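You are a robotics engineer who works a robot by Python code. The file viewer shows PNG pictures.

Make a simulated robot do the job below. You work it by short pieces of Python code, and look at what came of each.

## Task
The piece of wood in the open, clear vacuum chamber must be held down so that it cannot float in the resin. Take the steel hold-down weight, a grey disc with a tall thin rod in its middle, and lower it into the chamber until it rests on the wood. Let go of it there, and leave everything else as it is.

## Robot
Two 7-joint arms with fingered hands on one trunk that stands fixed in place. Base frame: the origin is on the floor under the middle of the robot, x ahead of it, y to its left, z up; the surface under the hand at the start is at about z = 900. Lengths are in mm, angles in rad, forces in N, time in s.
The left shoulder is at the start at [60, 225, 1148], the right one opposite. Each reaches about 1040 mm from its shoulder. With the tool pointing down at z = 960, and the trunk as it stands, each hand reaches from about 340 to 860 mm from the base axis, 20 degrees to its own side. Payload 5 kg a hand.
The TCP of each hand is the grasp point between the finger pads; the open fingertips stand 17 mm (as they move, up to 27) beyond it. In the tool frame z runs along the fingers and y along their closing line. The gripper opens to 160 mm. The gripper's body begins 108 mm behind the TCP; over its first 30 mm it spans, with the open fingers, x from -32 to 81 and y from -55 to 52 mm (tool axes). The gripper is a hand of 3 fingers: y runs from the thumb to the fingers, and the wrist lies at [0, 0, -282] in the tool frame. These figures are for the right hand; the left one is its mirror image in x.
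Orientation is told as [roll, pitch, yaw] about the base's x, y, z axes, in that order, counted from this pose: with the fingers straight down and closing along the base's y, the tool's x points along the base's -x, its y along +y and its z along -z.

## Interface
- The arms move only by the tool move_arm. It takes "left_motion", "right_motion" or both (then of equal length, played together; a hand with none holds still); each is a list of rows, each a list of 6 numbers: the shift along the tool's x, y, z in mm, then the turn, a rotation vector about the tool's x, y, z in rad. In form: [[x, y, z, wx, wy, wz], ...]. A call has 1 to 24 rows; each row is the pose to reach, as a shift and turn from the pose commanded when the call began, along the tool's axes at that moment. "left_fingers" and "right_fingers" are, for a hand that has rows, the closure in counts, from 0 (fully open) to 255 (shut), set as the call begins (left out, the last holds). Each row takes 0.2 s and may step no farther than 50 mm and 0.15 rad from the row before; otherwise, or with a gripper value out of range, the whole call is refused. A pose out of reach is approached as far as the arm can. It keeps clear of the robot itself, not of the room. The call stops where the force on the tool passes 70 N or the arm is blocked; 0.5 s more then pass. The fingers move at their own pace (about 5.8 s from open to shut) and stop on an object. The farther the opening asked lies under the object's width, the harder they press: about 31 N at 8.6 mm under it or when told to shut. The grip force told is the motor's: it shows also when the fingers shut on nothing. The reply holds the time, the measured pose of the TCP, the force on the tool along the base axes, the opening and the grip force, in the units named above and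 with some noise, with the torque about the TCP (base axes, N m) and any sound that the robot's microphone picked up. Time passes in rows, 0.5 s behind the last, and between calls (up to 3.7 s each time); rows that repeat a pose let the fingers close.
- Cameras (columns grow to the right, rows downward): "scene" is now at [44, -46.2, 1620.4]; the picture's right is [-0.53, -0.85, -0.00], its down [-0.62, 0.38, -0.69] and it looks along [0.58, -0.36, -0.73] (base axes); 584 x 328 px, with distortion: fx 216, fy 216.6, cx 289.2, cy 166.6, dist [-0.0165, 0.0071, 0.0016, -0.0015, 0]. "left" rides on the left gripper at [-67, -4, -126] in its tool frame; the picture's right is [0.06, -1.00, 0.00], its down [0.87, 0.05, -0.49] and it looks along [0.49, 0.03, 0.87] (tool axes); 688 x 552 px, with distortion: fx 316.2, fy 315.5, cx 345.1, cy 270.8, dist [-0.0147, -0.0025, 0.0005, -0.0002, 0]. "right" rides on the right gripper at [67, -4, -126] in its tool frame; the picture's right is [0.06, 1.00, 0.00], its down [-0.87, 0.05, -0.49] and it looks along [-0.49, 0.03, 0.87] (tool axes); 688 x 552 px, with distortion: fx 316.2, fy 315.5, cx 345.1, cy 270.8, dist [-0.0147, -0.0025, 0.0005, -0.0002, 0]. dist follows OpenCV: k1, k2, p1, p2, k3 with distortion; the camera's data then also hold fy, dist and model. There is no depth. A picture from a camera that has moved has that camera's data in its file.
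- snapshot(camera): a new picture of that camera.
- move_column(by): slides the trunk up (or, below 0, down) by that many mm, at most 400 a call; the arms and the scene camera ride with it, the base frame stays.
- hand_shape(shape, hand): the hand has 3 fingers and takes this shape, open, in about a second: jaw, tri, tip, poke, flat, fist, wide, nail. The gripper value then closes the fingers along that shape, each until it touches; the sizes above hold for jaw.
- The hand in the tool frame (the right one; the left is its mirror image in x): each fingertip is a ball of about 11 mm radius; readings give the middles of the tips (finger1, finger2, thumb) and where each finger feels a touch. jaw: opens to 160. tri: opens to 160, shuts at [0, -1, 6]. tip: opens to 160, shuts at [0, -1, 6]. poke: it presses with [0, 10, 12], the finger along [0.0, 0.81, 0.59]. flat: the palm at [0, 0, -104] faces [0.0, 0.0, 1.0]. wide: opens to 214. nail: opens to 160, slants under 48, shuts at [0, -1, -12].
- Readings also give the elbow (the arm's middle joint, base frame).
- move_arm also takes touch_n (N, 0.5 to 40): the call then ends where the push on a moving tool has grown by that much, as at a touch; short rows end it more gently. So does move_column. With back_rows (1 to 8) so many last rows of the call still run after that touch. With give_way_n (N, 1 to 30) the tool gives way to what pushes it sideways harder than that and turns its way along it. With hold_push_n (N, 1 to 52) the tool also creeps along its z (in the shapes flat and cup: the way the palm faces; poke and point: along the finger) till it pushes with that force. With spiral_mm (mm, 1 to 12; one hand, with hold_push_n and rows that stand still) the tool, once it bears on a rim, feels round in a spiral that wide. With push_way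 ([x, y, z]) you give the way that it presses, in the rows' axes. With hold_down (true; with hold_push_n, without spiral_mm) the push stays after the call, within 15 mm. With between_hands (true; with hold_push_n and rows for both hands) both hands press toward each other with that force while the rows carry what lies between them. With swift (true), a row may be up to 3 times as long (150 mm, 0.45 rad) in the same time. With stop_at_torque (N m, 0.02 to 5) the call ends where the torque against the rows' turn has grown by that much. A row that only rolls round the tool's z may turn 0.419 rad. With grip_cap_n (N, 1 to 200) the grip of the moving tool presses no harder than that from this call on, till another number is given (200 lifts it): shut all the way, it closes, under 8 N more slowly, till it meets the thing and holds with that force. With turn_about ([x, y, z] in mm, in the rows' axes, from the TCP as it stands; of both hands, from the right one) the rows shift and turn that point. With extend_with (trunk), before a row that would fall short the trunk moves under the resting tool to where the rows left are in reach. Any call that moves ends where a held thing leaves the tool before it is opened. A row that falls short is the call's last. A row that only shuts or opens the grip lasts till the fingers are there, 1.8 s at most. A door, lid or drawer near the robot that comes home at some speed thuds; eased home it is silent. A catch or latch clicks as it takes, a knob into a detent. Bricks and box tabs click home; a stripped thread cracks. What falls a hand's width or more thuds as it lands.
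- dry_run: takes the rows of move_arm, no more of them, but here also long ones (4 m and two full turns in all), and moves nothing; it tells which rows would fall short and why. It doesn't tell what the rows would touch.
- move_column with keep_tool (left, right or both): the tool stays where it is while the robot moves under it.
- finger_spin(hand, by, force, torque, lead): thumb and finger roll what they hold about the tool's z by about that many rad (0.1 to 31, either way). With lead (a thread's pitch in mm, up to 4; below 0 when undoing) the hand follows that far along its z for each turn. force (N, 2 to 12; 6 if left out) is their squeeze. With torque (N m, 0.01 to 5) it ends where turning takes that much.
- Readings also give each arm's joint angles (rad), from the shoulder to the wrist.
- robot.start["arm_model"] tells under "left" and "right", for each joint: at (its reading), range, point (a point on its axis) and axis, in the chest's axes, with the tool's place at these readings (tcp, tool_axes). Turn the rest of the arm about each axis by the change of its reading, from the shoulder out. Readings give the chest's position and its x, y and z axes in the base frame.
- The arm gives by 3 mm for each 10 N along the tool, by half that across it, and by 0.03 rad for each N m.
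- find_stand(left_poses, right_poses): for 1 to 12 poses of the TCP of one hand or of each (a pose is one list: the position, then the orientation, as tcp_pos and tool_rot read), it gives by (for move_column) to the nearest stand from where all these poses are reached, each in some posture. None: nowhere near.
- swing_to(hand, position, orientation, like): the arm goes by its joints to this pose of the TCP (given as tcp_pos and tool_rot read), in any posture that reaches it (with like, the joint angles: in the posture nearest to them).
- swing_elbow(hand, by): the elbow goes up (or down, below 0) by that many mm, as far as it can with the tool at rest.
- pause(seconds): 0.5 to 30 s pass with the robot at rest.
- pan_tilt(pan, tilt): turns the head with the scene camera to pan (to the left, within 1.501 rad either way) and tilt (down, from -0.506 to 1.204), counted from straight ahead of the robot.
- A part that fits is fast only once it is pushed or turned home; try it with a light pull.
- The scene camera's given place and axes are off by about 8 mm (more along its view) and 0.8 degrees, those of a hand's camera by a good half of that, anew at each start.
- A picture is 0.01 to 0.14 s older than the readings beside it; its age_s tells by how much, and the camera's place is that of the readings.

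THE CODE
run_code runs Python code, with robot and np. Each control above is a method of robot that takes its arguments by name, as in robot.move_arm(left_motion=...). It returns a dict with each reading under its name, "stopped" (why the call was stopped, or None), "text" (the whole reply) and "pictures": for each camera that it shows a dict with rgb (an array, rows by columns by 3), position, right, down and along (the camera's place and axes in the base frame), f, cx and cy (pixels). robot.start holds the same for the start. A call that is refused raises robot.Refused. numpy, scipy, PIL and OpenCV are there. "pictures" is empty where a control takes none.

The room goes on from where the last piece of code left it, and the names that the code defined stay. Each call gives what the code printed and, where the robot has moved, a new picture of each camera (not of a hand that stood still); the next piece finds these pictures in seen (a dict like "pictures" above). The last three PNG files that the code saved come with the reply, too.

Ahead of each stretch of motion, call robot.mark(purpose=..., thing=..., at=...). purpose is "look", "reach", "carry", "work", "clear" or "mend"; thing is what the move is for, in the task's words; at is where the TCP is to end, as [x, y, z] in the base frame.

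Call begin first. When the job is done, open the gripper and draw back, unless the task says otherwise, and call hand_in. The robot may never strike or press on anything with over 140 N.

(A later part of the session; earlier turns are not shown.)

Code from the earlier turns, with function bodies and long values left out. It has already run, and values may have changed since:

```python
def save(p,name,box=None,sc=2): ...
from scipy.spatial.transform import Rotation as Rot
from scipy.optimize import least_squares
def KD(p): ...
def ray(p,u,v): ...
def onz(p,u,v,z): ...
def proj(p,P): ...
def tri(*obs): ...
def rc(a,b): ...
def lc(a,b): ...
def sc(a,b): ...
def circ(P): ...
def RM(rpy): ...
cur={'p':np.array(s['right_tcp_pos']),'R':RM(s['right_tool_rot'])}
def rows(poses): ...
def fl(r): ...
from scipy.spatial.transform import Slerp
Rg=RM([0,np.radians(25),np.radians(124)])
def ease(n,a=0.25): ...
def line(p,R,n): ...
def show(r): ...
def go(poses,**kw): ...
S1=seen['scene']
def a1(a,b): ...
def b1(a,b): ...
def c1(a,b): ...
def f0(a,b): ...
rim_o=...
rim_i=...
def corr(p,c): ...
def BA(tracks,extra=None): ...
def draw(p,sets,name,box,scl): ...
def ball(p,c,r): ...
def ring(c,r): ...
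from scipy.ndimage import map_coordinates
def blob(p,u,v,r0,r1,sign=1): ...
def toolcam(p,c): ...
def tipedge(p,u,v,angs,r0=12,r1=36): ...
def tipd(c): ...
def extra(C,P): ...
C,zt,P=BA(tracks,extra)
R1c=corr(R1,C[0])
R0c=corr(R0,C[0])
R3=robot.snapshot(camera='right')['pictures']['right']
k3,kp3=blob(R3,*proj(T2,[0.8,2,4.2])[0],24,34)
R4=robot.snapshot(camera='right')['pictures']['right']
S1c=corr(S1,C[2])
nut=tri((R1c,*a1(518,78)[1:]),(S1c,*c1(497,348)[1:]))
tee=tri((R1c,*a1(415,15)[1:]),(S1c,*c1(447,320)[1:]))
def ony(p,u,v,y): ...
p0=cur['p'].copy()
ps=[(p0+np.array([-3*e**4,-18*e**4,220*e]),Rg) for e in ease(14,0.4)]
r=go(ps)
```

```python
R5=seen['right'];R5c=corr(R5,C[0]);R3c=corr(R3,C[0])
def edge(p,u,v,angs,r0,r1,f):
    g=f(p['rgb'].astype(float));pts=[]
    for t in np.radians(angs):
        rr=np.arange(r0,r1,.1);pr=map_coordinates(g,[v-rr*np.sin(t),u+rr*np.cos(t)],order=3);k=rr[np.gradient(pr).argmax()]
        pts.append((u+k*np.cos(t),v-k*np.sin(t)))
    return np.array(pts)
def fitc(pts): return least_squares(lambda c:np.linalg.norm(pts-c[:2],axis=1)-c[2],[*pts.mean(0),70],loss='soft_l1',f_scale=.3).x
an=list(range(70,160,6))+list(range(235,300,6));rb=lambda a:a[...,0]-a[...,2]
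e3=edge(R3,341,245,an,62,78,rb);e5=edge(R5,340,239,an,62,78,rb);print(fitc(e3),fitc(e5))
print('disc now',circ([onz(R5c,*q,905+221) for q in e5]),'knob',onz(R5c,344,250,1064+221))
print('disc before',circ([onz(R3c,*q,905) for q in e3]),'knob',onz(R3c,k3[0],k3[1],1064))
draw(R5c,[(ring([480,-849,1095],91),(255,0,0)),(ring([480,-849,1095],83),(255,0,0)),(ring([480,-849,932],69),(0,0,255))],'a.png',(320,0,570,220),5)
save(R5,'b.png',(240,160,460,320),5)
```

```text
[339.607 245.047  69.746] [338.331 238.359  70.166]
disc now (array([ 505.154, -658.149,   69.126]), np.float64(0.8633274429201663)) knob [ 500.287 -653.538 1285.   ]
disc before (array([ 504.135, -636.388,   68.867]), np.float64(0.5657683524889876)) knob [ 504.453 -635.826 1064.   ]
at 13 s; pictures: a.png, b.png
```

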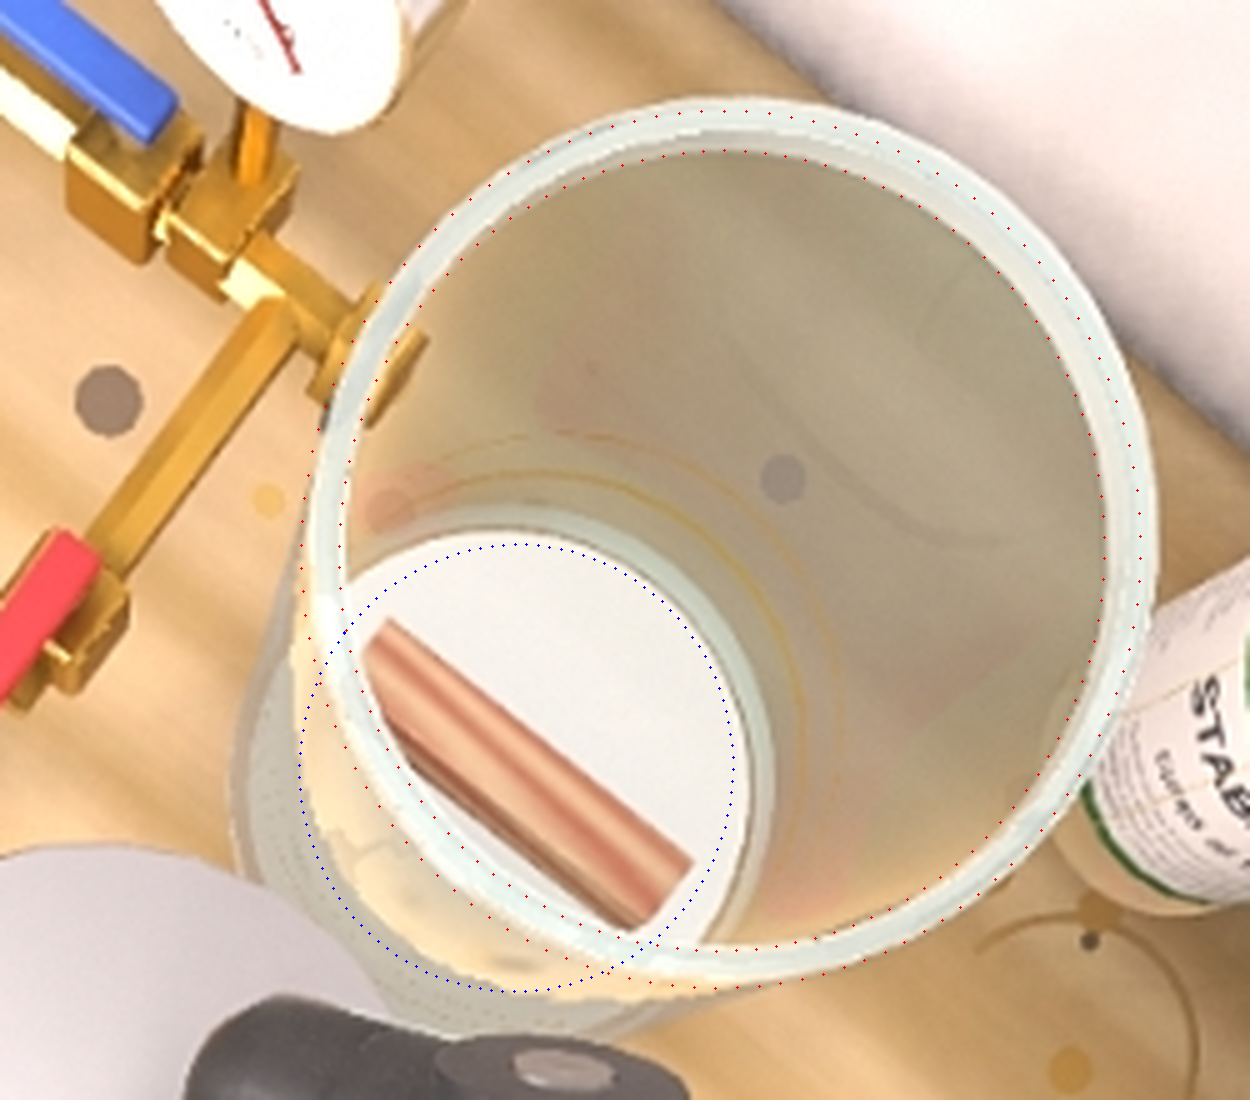

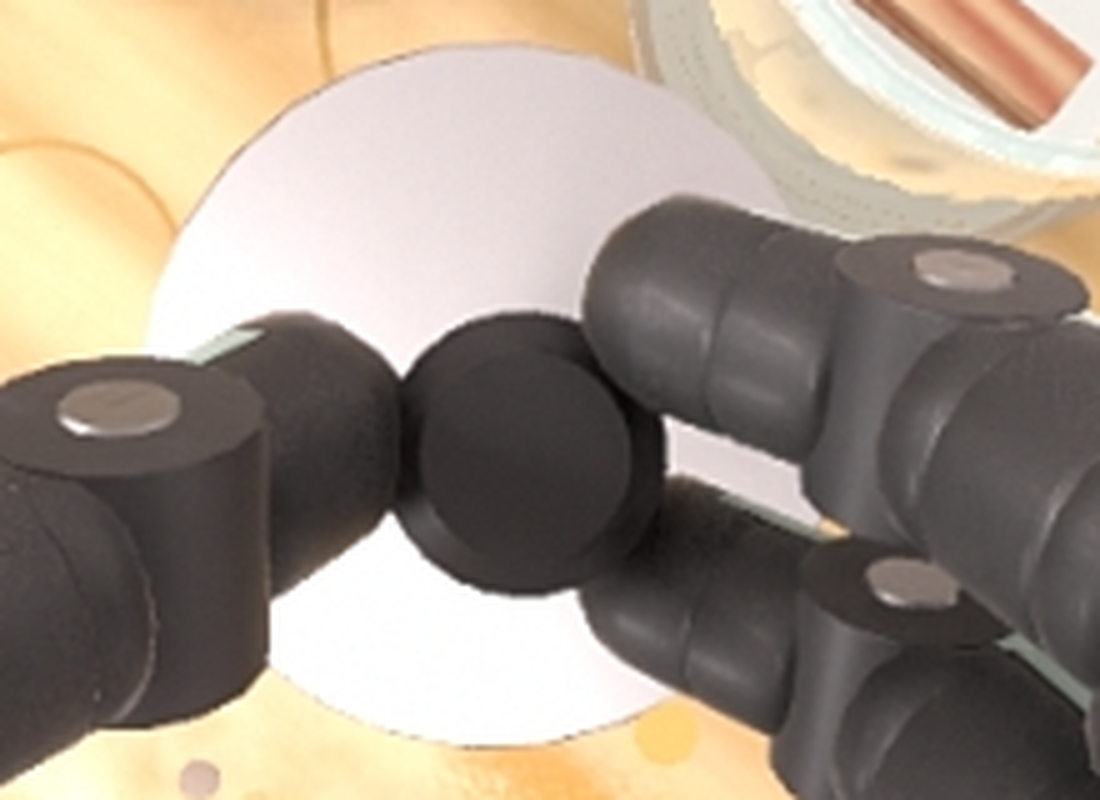

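```python
def a5(a,b): return (R5c,320+a/5-.5,b/5-.5)
def c_(t,p): return (p,*t[1:])
A=tri(a5(388,617),c_(a1(523,347),R1c),(R3c,462,14.5));print('far +x',A)
B=tri(a5(694,862),(R3c,567,104),c_(rc(236,216),R0c));print('far -x',B)
Cc=tri(a5(652,917),c_(rc(297,208),R0c));print('near -x',Cc)
zw=(A[0][2]+B[0][2]+Cc[0][2])/3
print([onz(*a5(*q),zw) for q in [(388,617),(694,862),(652,917),(390,720)]])
ro=[(740,95),(900,128),(1050,250),(1135,400),(1158,540),(1120,730),(1010,880),(860,965),(720,982),(560,945),(430,845),(335,680),(309,520),(345,360),(450,210),(590,120)]
for z in (1090,1095,1100,1105): print(z,circ([onz(*a5(*q),z) for q in ro]))
for z in (900,905,910): print('floor',z,circ([onz(*a5(*q),z) for q in [(350,582),(420,543),(500,531),(600,555),(690,630),(740,730),(748,800),(735,880),(700,945)]]))
print('base',circ([onz(*a5(*q),899) for q in [(228,790),(240,860),(262,910)]]+[onz(*a5(*q),899) for q in [(540,1045)]]+[onz(R3c,*q,899) for q in [(401.5,90),(409,130),(440,166),(485,179),(520,174)]]))
for t in (22.5,23,23.5):
    Rh=RM([0,np.radians(t),np.radians(124)])
    print(t,robot.dry_run(right_motion=fl(rows([([480,-846,1283],Rh),([480,-846,1090],Rh)])))['text'])
```

```text
far +x (array([ 540.548, -858.637,  935.509]), [np.float64(1.0681689108441237), np.float64(1.2762601453306681), np.float64(0.5909990440565268)])
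far -x (array([ 417.611, -860.562,  931.341]), [np.float64(0.7022033210849609), np.float64(1.0591290544688314), np.float64(1.707203766533684)])
near -x (array([ 416.688, -837.252,  919.993]), [np.float64(6.093996000608889), np.float64(6.093996000608944)])
[array([ 541.481, -862.362,  928.947]), array([ 417.015, -862.282,  928.947]), array([ 417.074, -840.415,  928.947]), array([ 521.688, -837.68 ,  928.947])]
1090 (array([ 478.604, -855.366,   93.408]), np.float64(1.3301970484757533))
1095 (array([ 478.989, -852.487,   92.072]), np.float64(1.311174203561663))
1100 (array([ 479.373, -849.608,   90.736]), np.float64(1.292151357733232))
1105 (array([ 479.758, -846.729,   89.4  ]), np.float64(1.2731285124401666))
floor 900 (array([ 478.954, -849.711,   86.083]), np.float64(0.7291125066901145))
floor 905 (array([ 479.2  , -847.898,   85.285]), np.float64(0.7223568541230776))
floor 910 (array([ 479.446, -846.085,   84.487]), np.float64(0.7156012025883882))
base (array([ 479.879, -848.885,   87.436]), np.float64(3.33076741541295))
22.5 every row is in reach
right fingertips at the last pose, as now bent (base frame): [[475.0, -869.0, 1091.0], [459.0, -847.0, 1080.0], [498.0, -836.0, 1087.0]]
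23 every row is in reach
right fingertips at the last pose, as now bent (base frame): [[475.0, -869.0, 1091.0], [459.0, -847.0, 1079.0], [498.0, -836.0, 1087.0]]
23.5 every row is in reach
right fingertips at the last pose, as now bent (base frame): [[475.0, -869.0, 1091.0], [459.0, -847.0, 1079.0], [498.0, -836.0, 1087.0]]
at 13 s; pictures: scene
```

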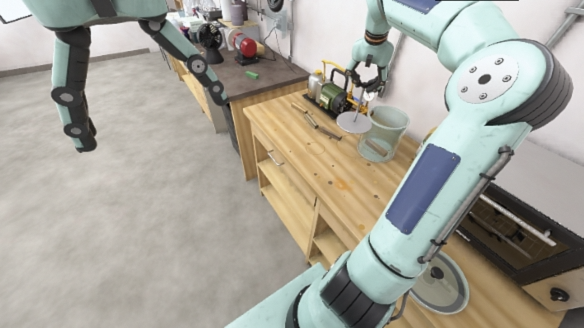

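```python
v=np.array([4.9,-4.6,-160.]);v/=np.linalg.norm(v)
Rh=Rot.from_rotvec(np.cross(v,[0,0,-1])).as_matrix()@Rg
ps=line([479.5,-846,1284],Rh,14)
d=robot.dry_run(right_motion=fl(rows(ps)));print(d['text'])
if 'every row' in d['text']:
    robot.mark(purpose='carry',thing='steel hold-down weight',at=[479.5,-846,1098])
    r=go(ps)
```

```text
every row is in reach
right fingertips at the last pose, as now bent (base frame): [[475.0, -869.0, 1285.0], [458.0, -847.0, 1274.0], [498.0, -836.0, 1281.0]]
stopped None
time_s 16.7
right_tcp_pos [479.6, -846.1, 1285.1]
right_tool_rot [0.006, 0.395, 2.171]
right_force [0.2, 0.8, -5.7]
right_torque [0.03, 0.0, -0.03]
right_width 18.5
right_grasp_force 31.4
right_fingertips [[14.4, 18.4, 6.0], [-15.7, 18.5, 5.5], [0.2, -20.5, 4.1]]
right_joint angles [1.0, 0.578, 0.75, 0.45, -1.48, 1.916, 1.133]
right_elbow [213.2, -514.2, 1384.8]
chest position [0.2, -0.5, 1148.3]
* right_touch [[10.2, 12.4, 4.2], [-11.3, 13.0, 7.9], [-0.3, -11.5, 3.8]]
* right joints allow a turn about the tool's z of [1.745, -4.014]
at 17 s; pictures: scene, right
```

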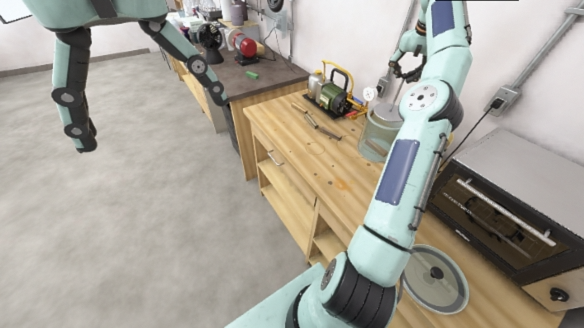

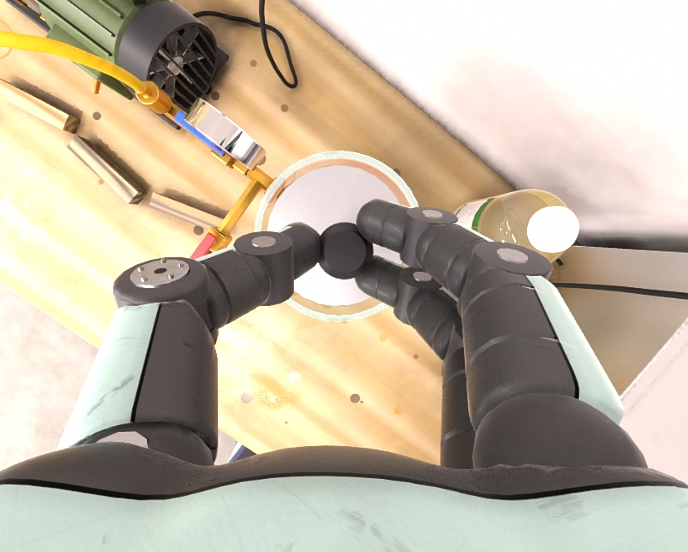

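```python
R6=seen['right'];R6c=corr(R6,C[0])
e6=edge(R6,338,236,an,64,75,rb);print(fitc(e6))
print('disc',circ([onz(R6c,*q,1125) for q in e6]),'knob',onz(R6c,344.5,250,1284))
draw(R6c,[(ring([479,-849,1100],91),(255,0,0)),(np.array([onz(R6c,*q,1125) for q in e6]),(0,0,255))],'a.png',(220,120,450,340),5)
```

```text
[337.471 234.954  70.347]
disc (array([ 482.631, -849.817,   68.933]), np.float64(0.5730743564662646)) knob [ 479.258 -847.494 1284.   ]
at 17 s; pictures: a.png
```

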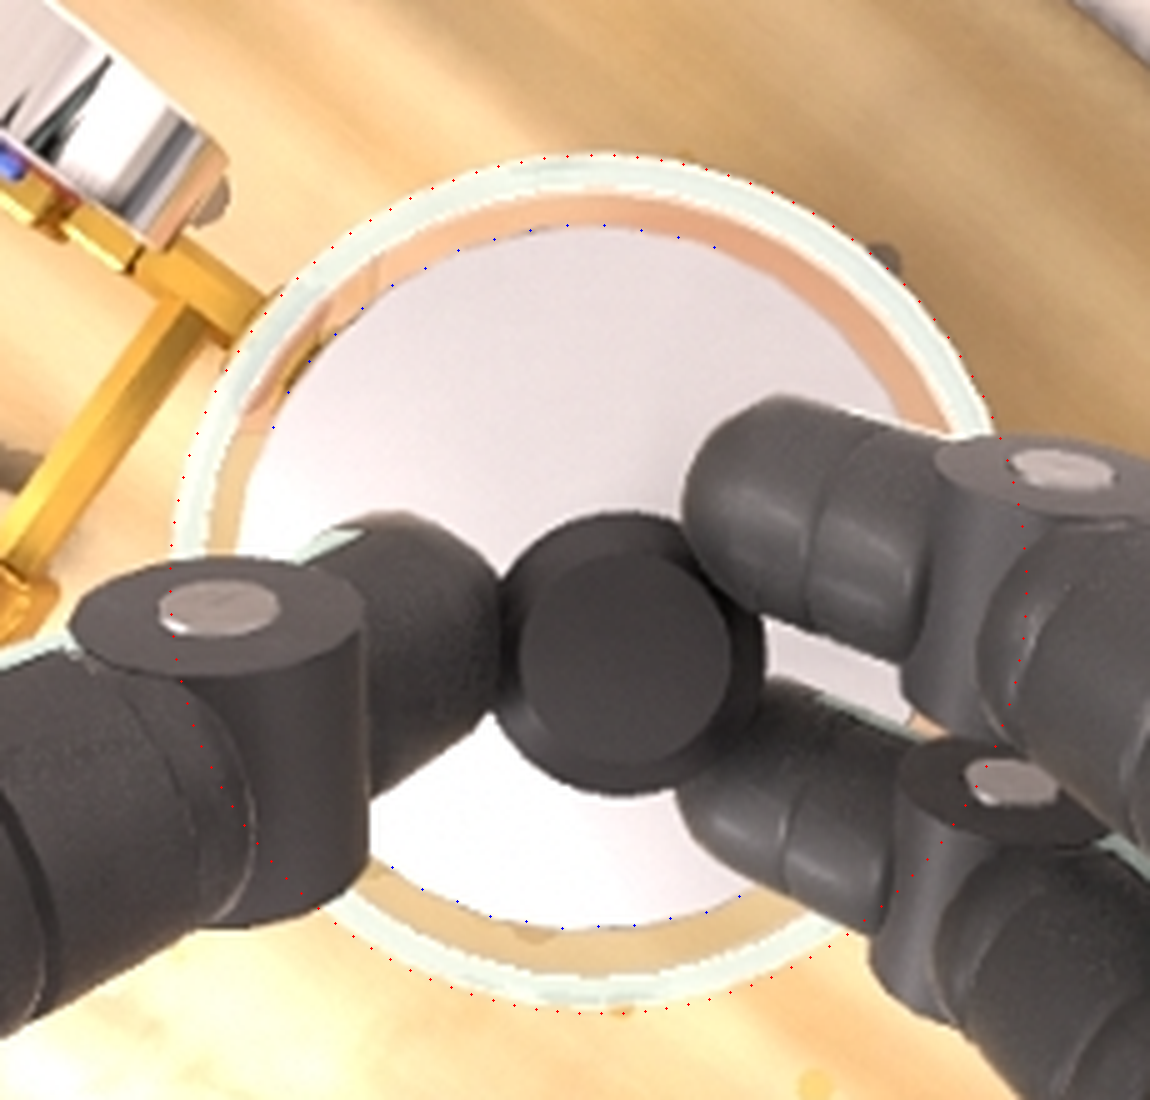

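```python
v=np.array([3.4,-2.3,-160.]);v/=np.linalg.norm(v)
Rk=Rot.from_rotvec(np.cross(v,[0,0,-1])).as_matrix()@Rh
sl=Slerp([0,1],Rot.from_matrix([Rh,Rk]));p0=cur['p'].copy();ps=[]
for i,e in enumerate(ease(14,0.35)):
    w=min(1,(i+1)/4);ps.append((p0+np.array([-1.2*w,-1.4*w,-168*e]),sl(w).as_matrix()))
robot.mark(purpose='carry',thing='steel hold-down weight',at=[478.3,-847.4,1098])
r=go(ps)
```

```text
stopped None
time_s 19.8
right_tcp_pos [479.0, -847.6, 1116.5]
right_tool_rot [0.022, 0.37, 2.175]
right_force [0.6, -0.2, -5.6]
right_torque [0.0, -0.01, 0.0]
right_width 18.5
right_grasp_force 30.5
right_fingertips [[14.9, 17.2, 6.2], [-15.7, 18.5, 5.5], [0.2, -20.5, 4.1]]
right_joint angles [1.374, 0.579, 0.972, 1.086, -1.344, 1.389, 1.632]
right_elbow [137.9, -547.4, 1374.6]
chest position [0.4, -0.6, 1148.2]
* right_touch [[10.0, 11.9, 4.0], [-11.1, 13.3, 7.3], [-0.6, -11.0, 4.2]]
* right joints allow a turn about the tool's z of [1.396, -4.538]
at 20 s; pictures: scene, right
```

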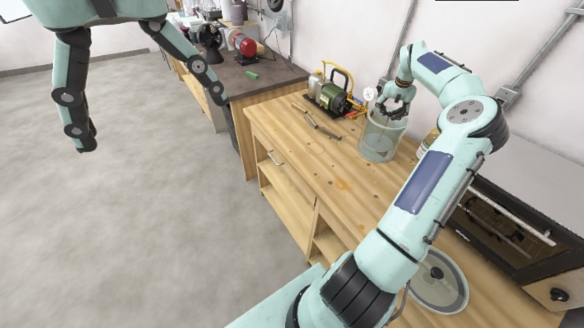

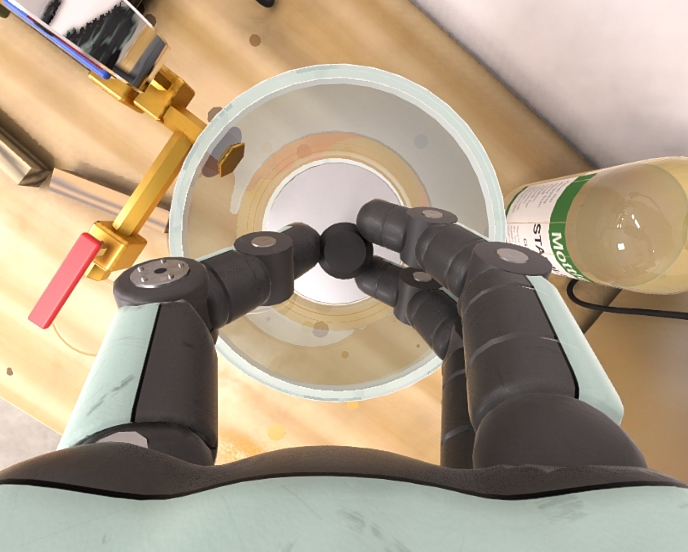

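```python
R7=seen['right'];R7c=corr(R7,C[0])
print('disc',circ([onz(R7c,*q,956) for q in [(337,162.5),(337,303),(288,182.5),(270,210)]]),'knob',onz(R7c,344.5,250.5,1115))
p0=cur['p'].copy()
r=go([(p0+[0,0,-2.5*(i+1)],Rk) for i in range(12)],touch_n=4)
R8=robot.snapshot(camera='right')['pictures']['right'];S8=robot.snapshot(camera='scene')['pictures']['scene']
save(R8,'a.png',(220,120,450,340),5);save(S8,'b.png',(340,70,420,170),10)
```

```text
disc (array([ 479.747, -850.282,   68.785]), np.float64(0.28877288344594376)) knob [ 478.281 -848.892 1115.   ]
stopped stopped in row 10 (right hand): the force on the tool changed by as much as was asked; the commanded pose now lies on the row's line, as far along as the tool got
time_s 22.4
right_tcp_pos [479.9, -847.6, 1095.0]
right_tool_rot [0.022, 0.37, 2.175]
right_force [0.5, -0.6, -3.3]
right_torque [-0.01, 0.0, 0.0]
right_width 18.5
right_grasp_force 31.0
right_fingertips [[14.9, 17.2, 6.2], [-15.7, 18.5, 5.5], [0.2, -20.5, 4.1]]
right_joint angles [1.382, 0.592, 0.962, 1.121, -1.339, 1.339, 1.67]
right_elbow [137.4, -549.9, 1371.3]
chest position [0.2, -0.3, 1148.1]
* right_touch [[9.7, 12.1, 4.3], [-11.5, 13.6, 6.5], [-0.2, -12.5, 4.0]]
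* right joints allow a turn about the tool's z of [1.396, -4.538]
* stopped in row 10 (right hand) the force on the tool changed by as much as was asked; the commanded pose now lies on the row's line, as far along as the tool got
at 22 s; pictures: scene, right, a.png, b.png
```

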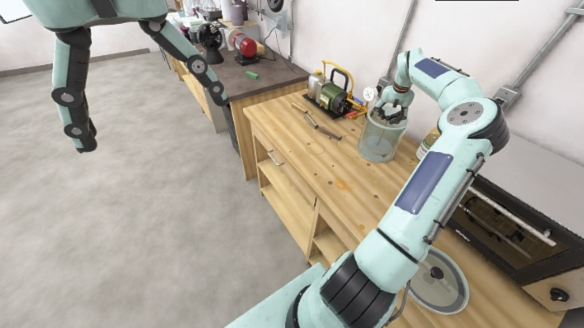

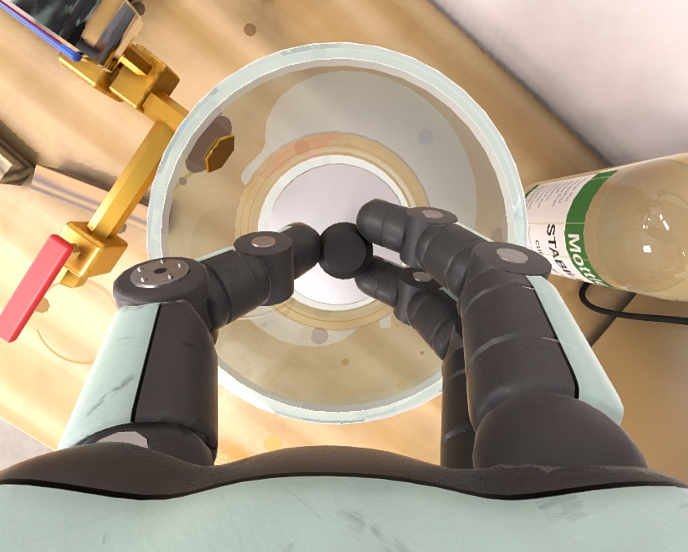

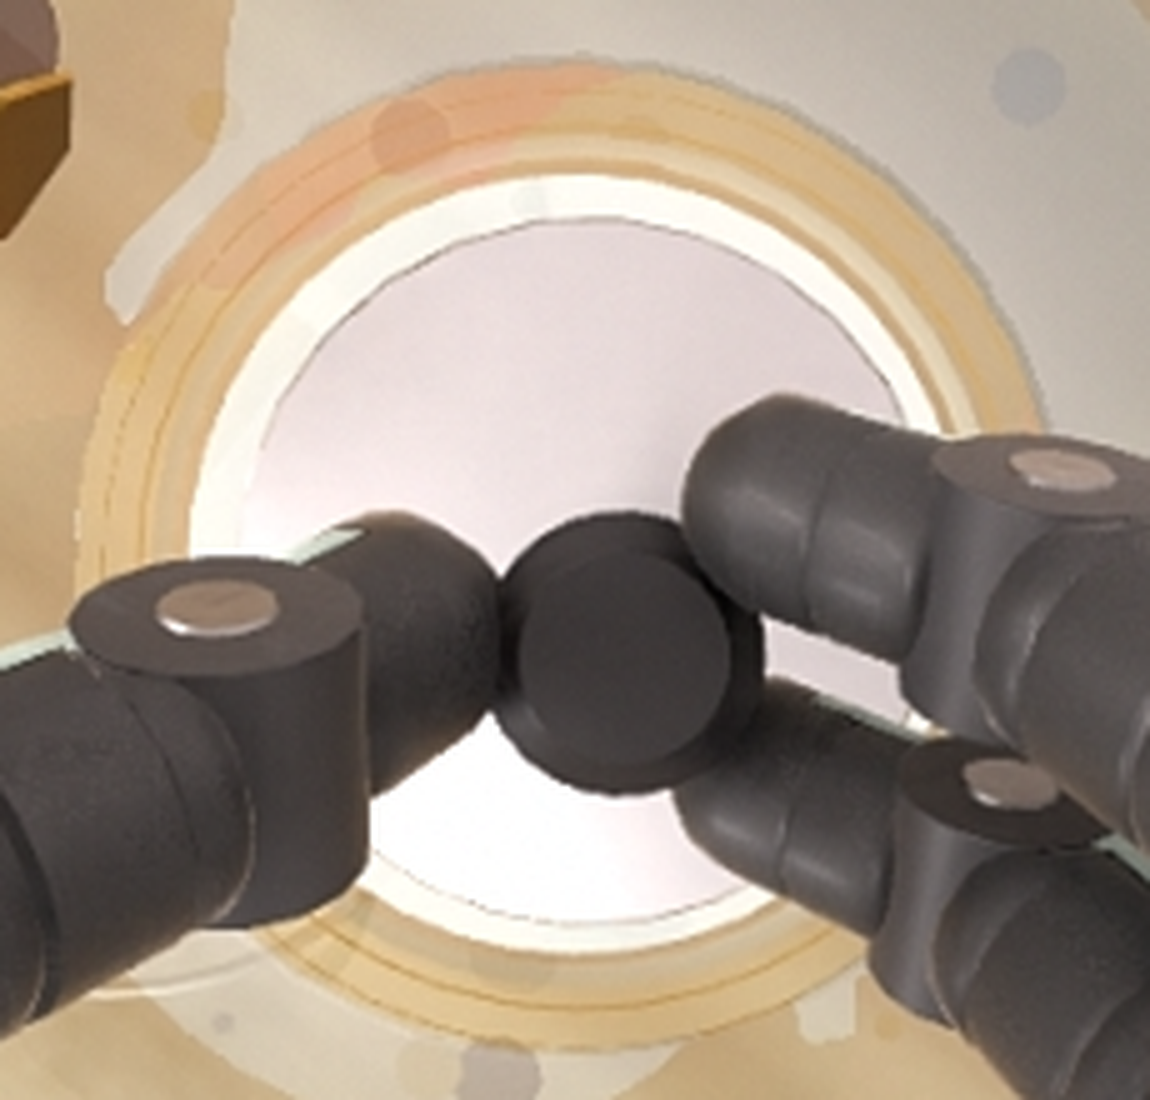

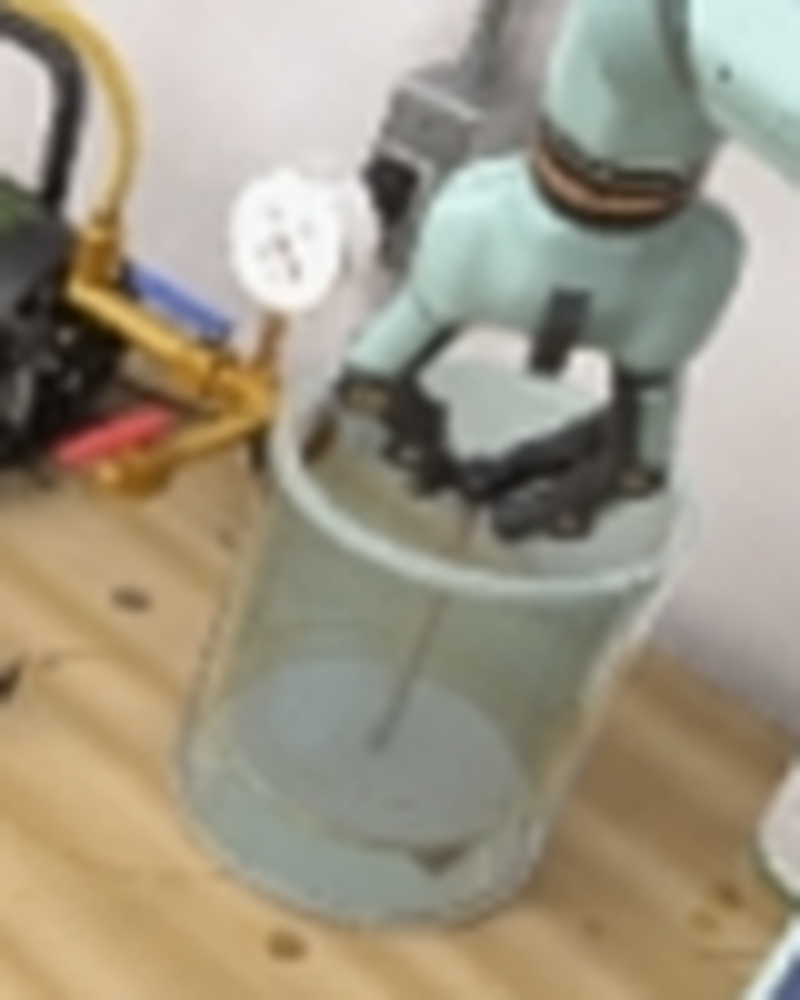

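```python
r=go([(cur['p']+[0,0,-1.0],cur['R'])])
robot.mark(purpose='clear',thing='steel hold-down weight',at=[float(x) for x in cur['p']])
r=go([(cur['p'],cur['R'])],right_fingers=175)
```

```text
stopped None
time_s 22.9
right_tcp_pos [478.9, -846.9, 1097.5]
right_tool_rot [0.022, 0.372, 2.175]
right_force [-0.1, -0.2, -2.7]
right_torque [-0.01, 0.04, 0.03]
right_width 18.5
right_grasp_force 30.4
right_fingertips [[14.9, 17.2, 6.2], [-15.7, 18.5, 5.5], [0.2, -20.5, 4.1]]
right_joint angles [1.384, 0.59, 0.963, 1.124, -1.339, 1.337, 1.674]
right_elbow [135.0, -553.3, 1370.3]
chest position [0.2, -0.3, 1148.2]
* right_touch [[9.6, 12.5, 4.0], [-11.1, 13.3, 7.3], [0.0, -12.0, 4.2]]
* right joints allow a turn about the tool's z of [1.396, -4.538]
stopped None
time_s 24.3
right_tcp_pos [478.9, -847.2, 1094.5]
right_tool_rot [0.022, 0.372, 2.175]
right_force [-0.1, -0.5, 0.5]
right_torque [0.0, 0.01, 0.0]
right_width 51.9
right_grasp_force 0.0
right_fingertips [[15.4, 35.4, 6.8], [-14.9, 35.1, 6.0], [0.2, -36.2, 4.0]]
right_joint angles [1.386, 0.59, 0.963, 1.126, -1.337, 1.333, 1.676]
right_elbow [136.9, -553.2, 1369.0]
chest position [0.1, -0.2, 1148.2]
* left_mean force [-0.1, -0.03, -0.09]
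* right_mean force [0.58, -0.16, 0.04]
* right joints allow a turn about the tool's z of [1.396, -4.538]
at 24 s; pictures: scene, right
```

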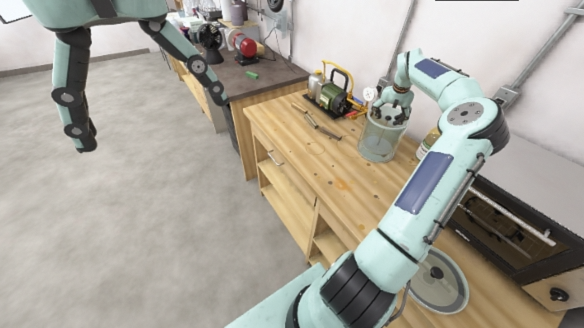

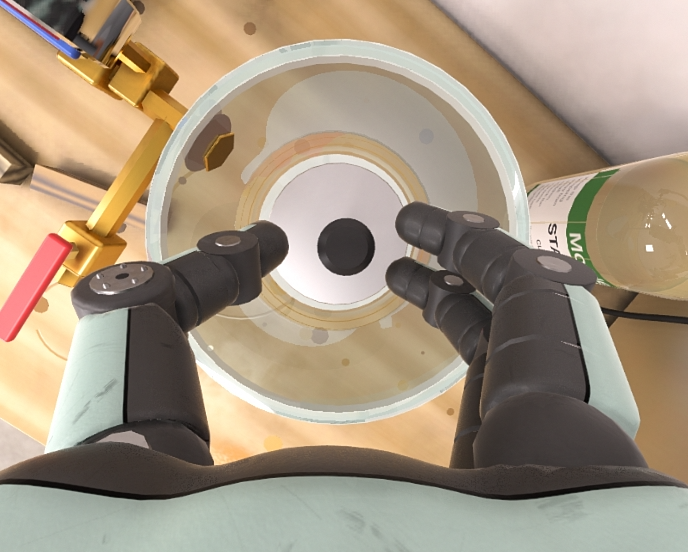

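```python
p0=cur['p'].copy();p3=np.array([450,-660,1240.]);p1=p0+[0,0,110];p2=np.array([465,-770,1240.])
ps=[((1-e)**3*p0+3*e*(1-e)**2*p1+3*e*e*(1-e)*p2+e**3*p3,cur['R']) for e in ease(12,0.2)]
robot.mark(purpose='clear',thing='steel hold-down weight',at=[450,-660,1240])
r=go(ps,right_fingers=0)
R9=robot.snapshot(camera='right')['pictures']['right'];S9=robot.snapshot(camera='scene')['pictures']['scene']
save(R9,'a.png',(290,0,570,220),4);save(S9,'b.png',(340,70,420,170),10)
```

```text
stopped None
time_s 27.2
right_tcp_pos [448.9, -658.0, 1243.2]
right_tool_rot [0.022, 0.372, 2.175]
right_force [0.1, -0.3, -0.4]
right_torque [0.02, 0.01, -0.03]
right_width 159.4
right_grasp_force 0.0
right_fingertips [[14.7, 90.9, 7.2], [-15.4, 90.9, 6.1], [-0.2, -92.5, 5.0]]
right_joint angles [1.599, 0.003, 1.059, 1.531, -0.866, 1.304, 1.712]
right_elbow [94.6, -384.1, 1518.4]
chest position [0.1, -0.3, 1147.9]
* right joints allow a turn about the tool's z of [1.222, -4.712]
at 27 s; pictures: scene, right, a.png, b.png
```

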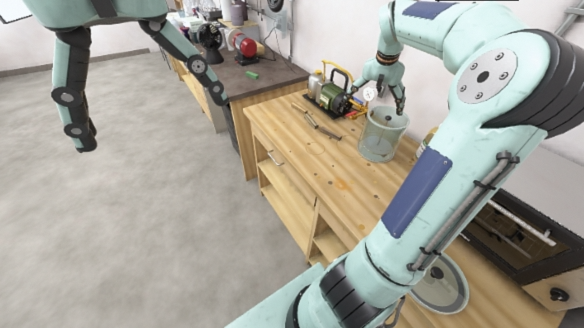

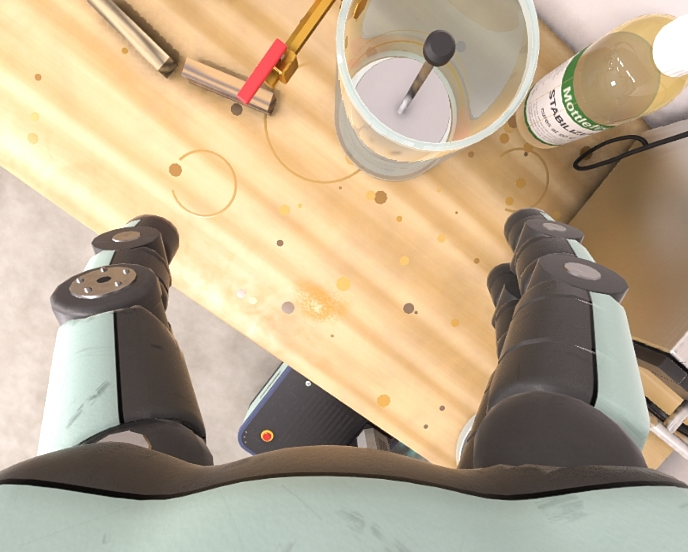

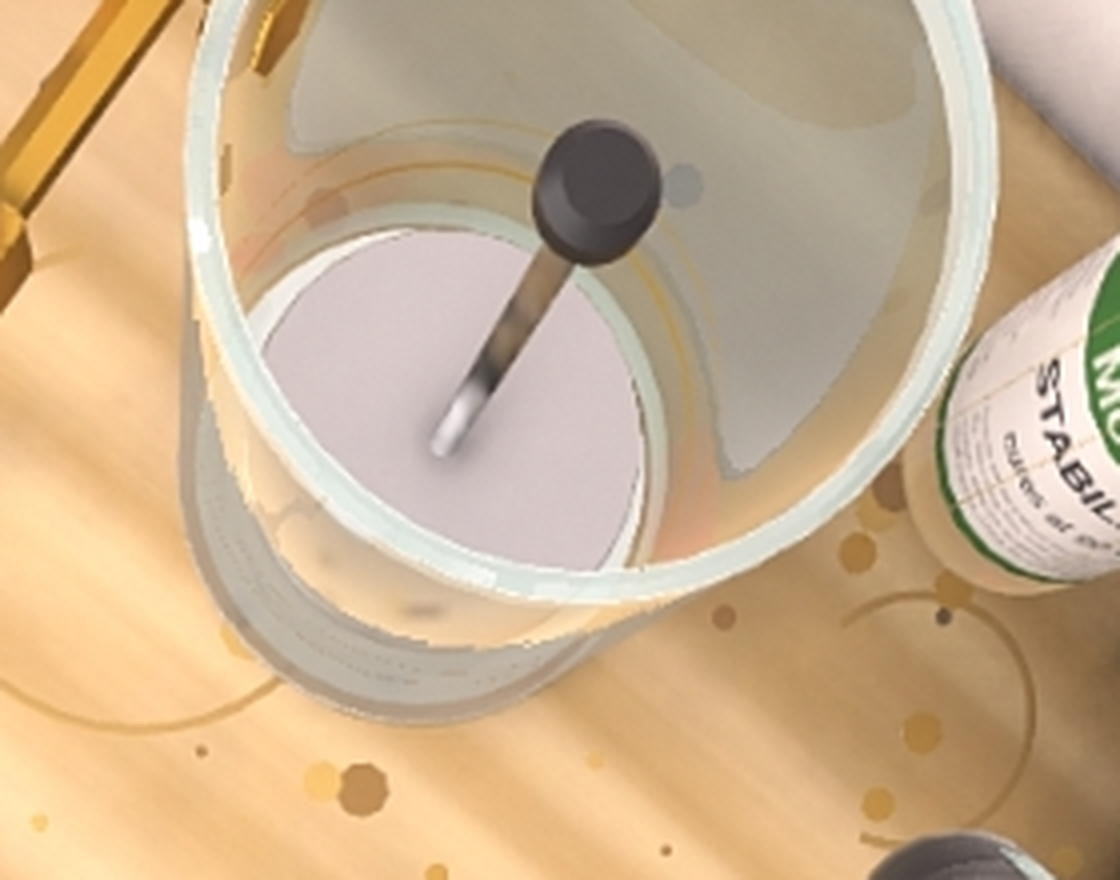

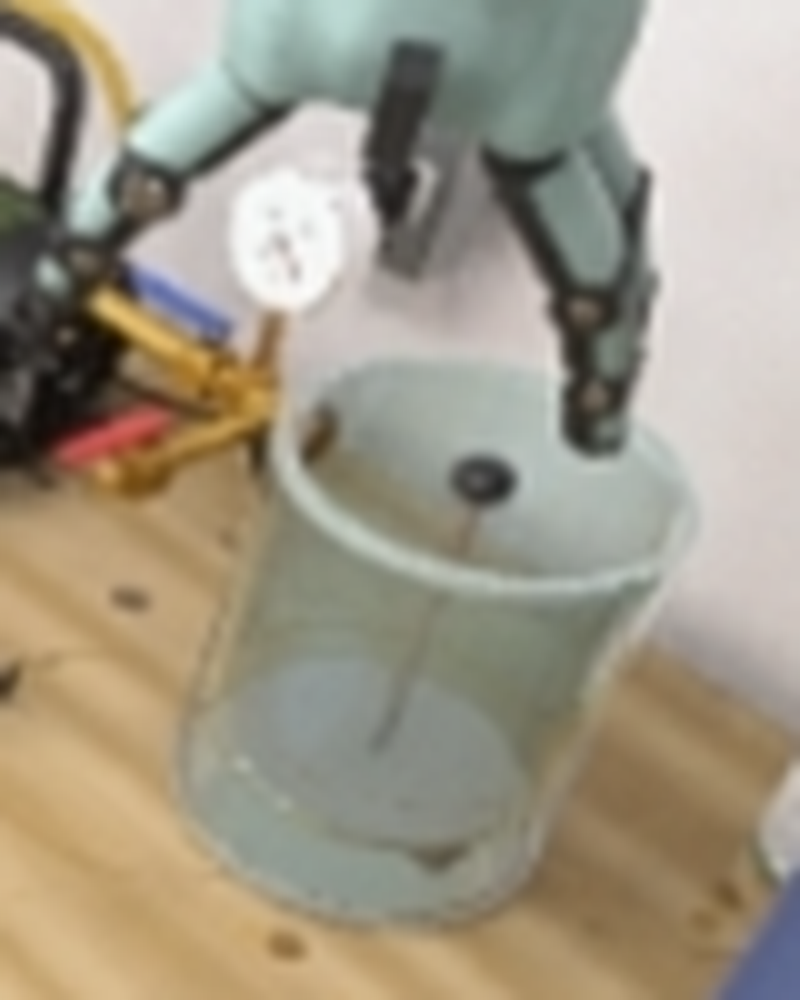

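Request:
hand_in()

```text
Handed in.
```

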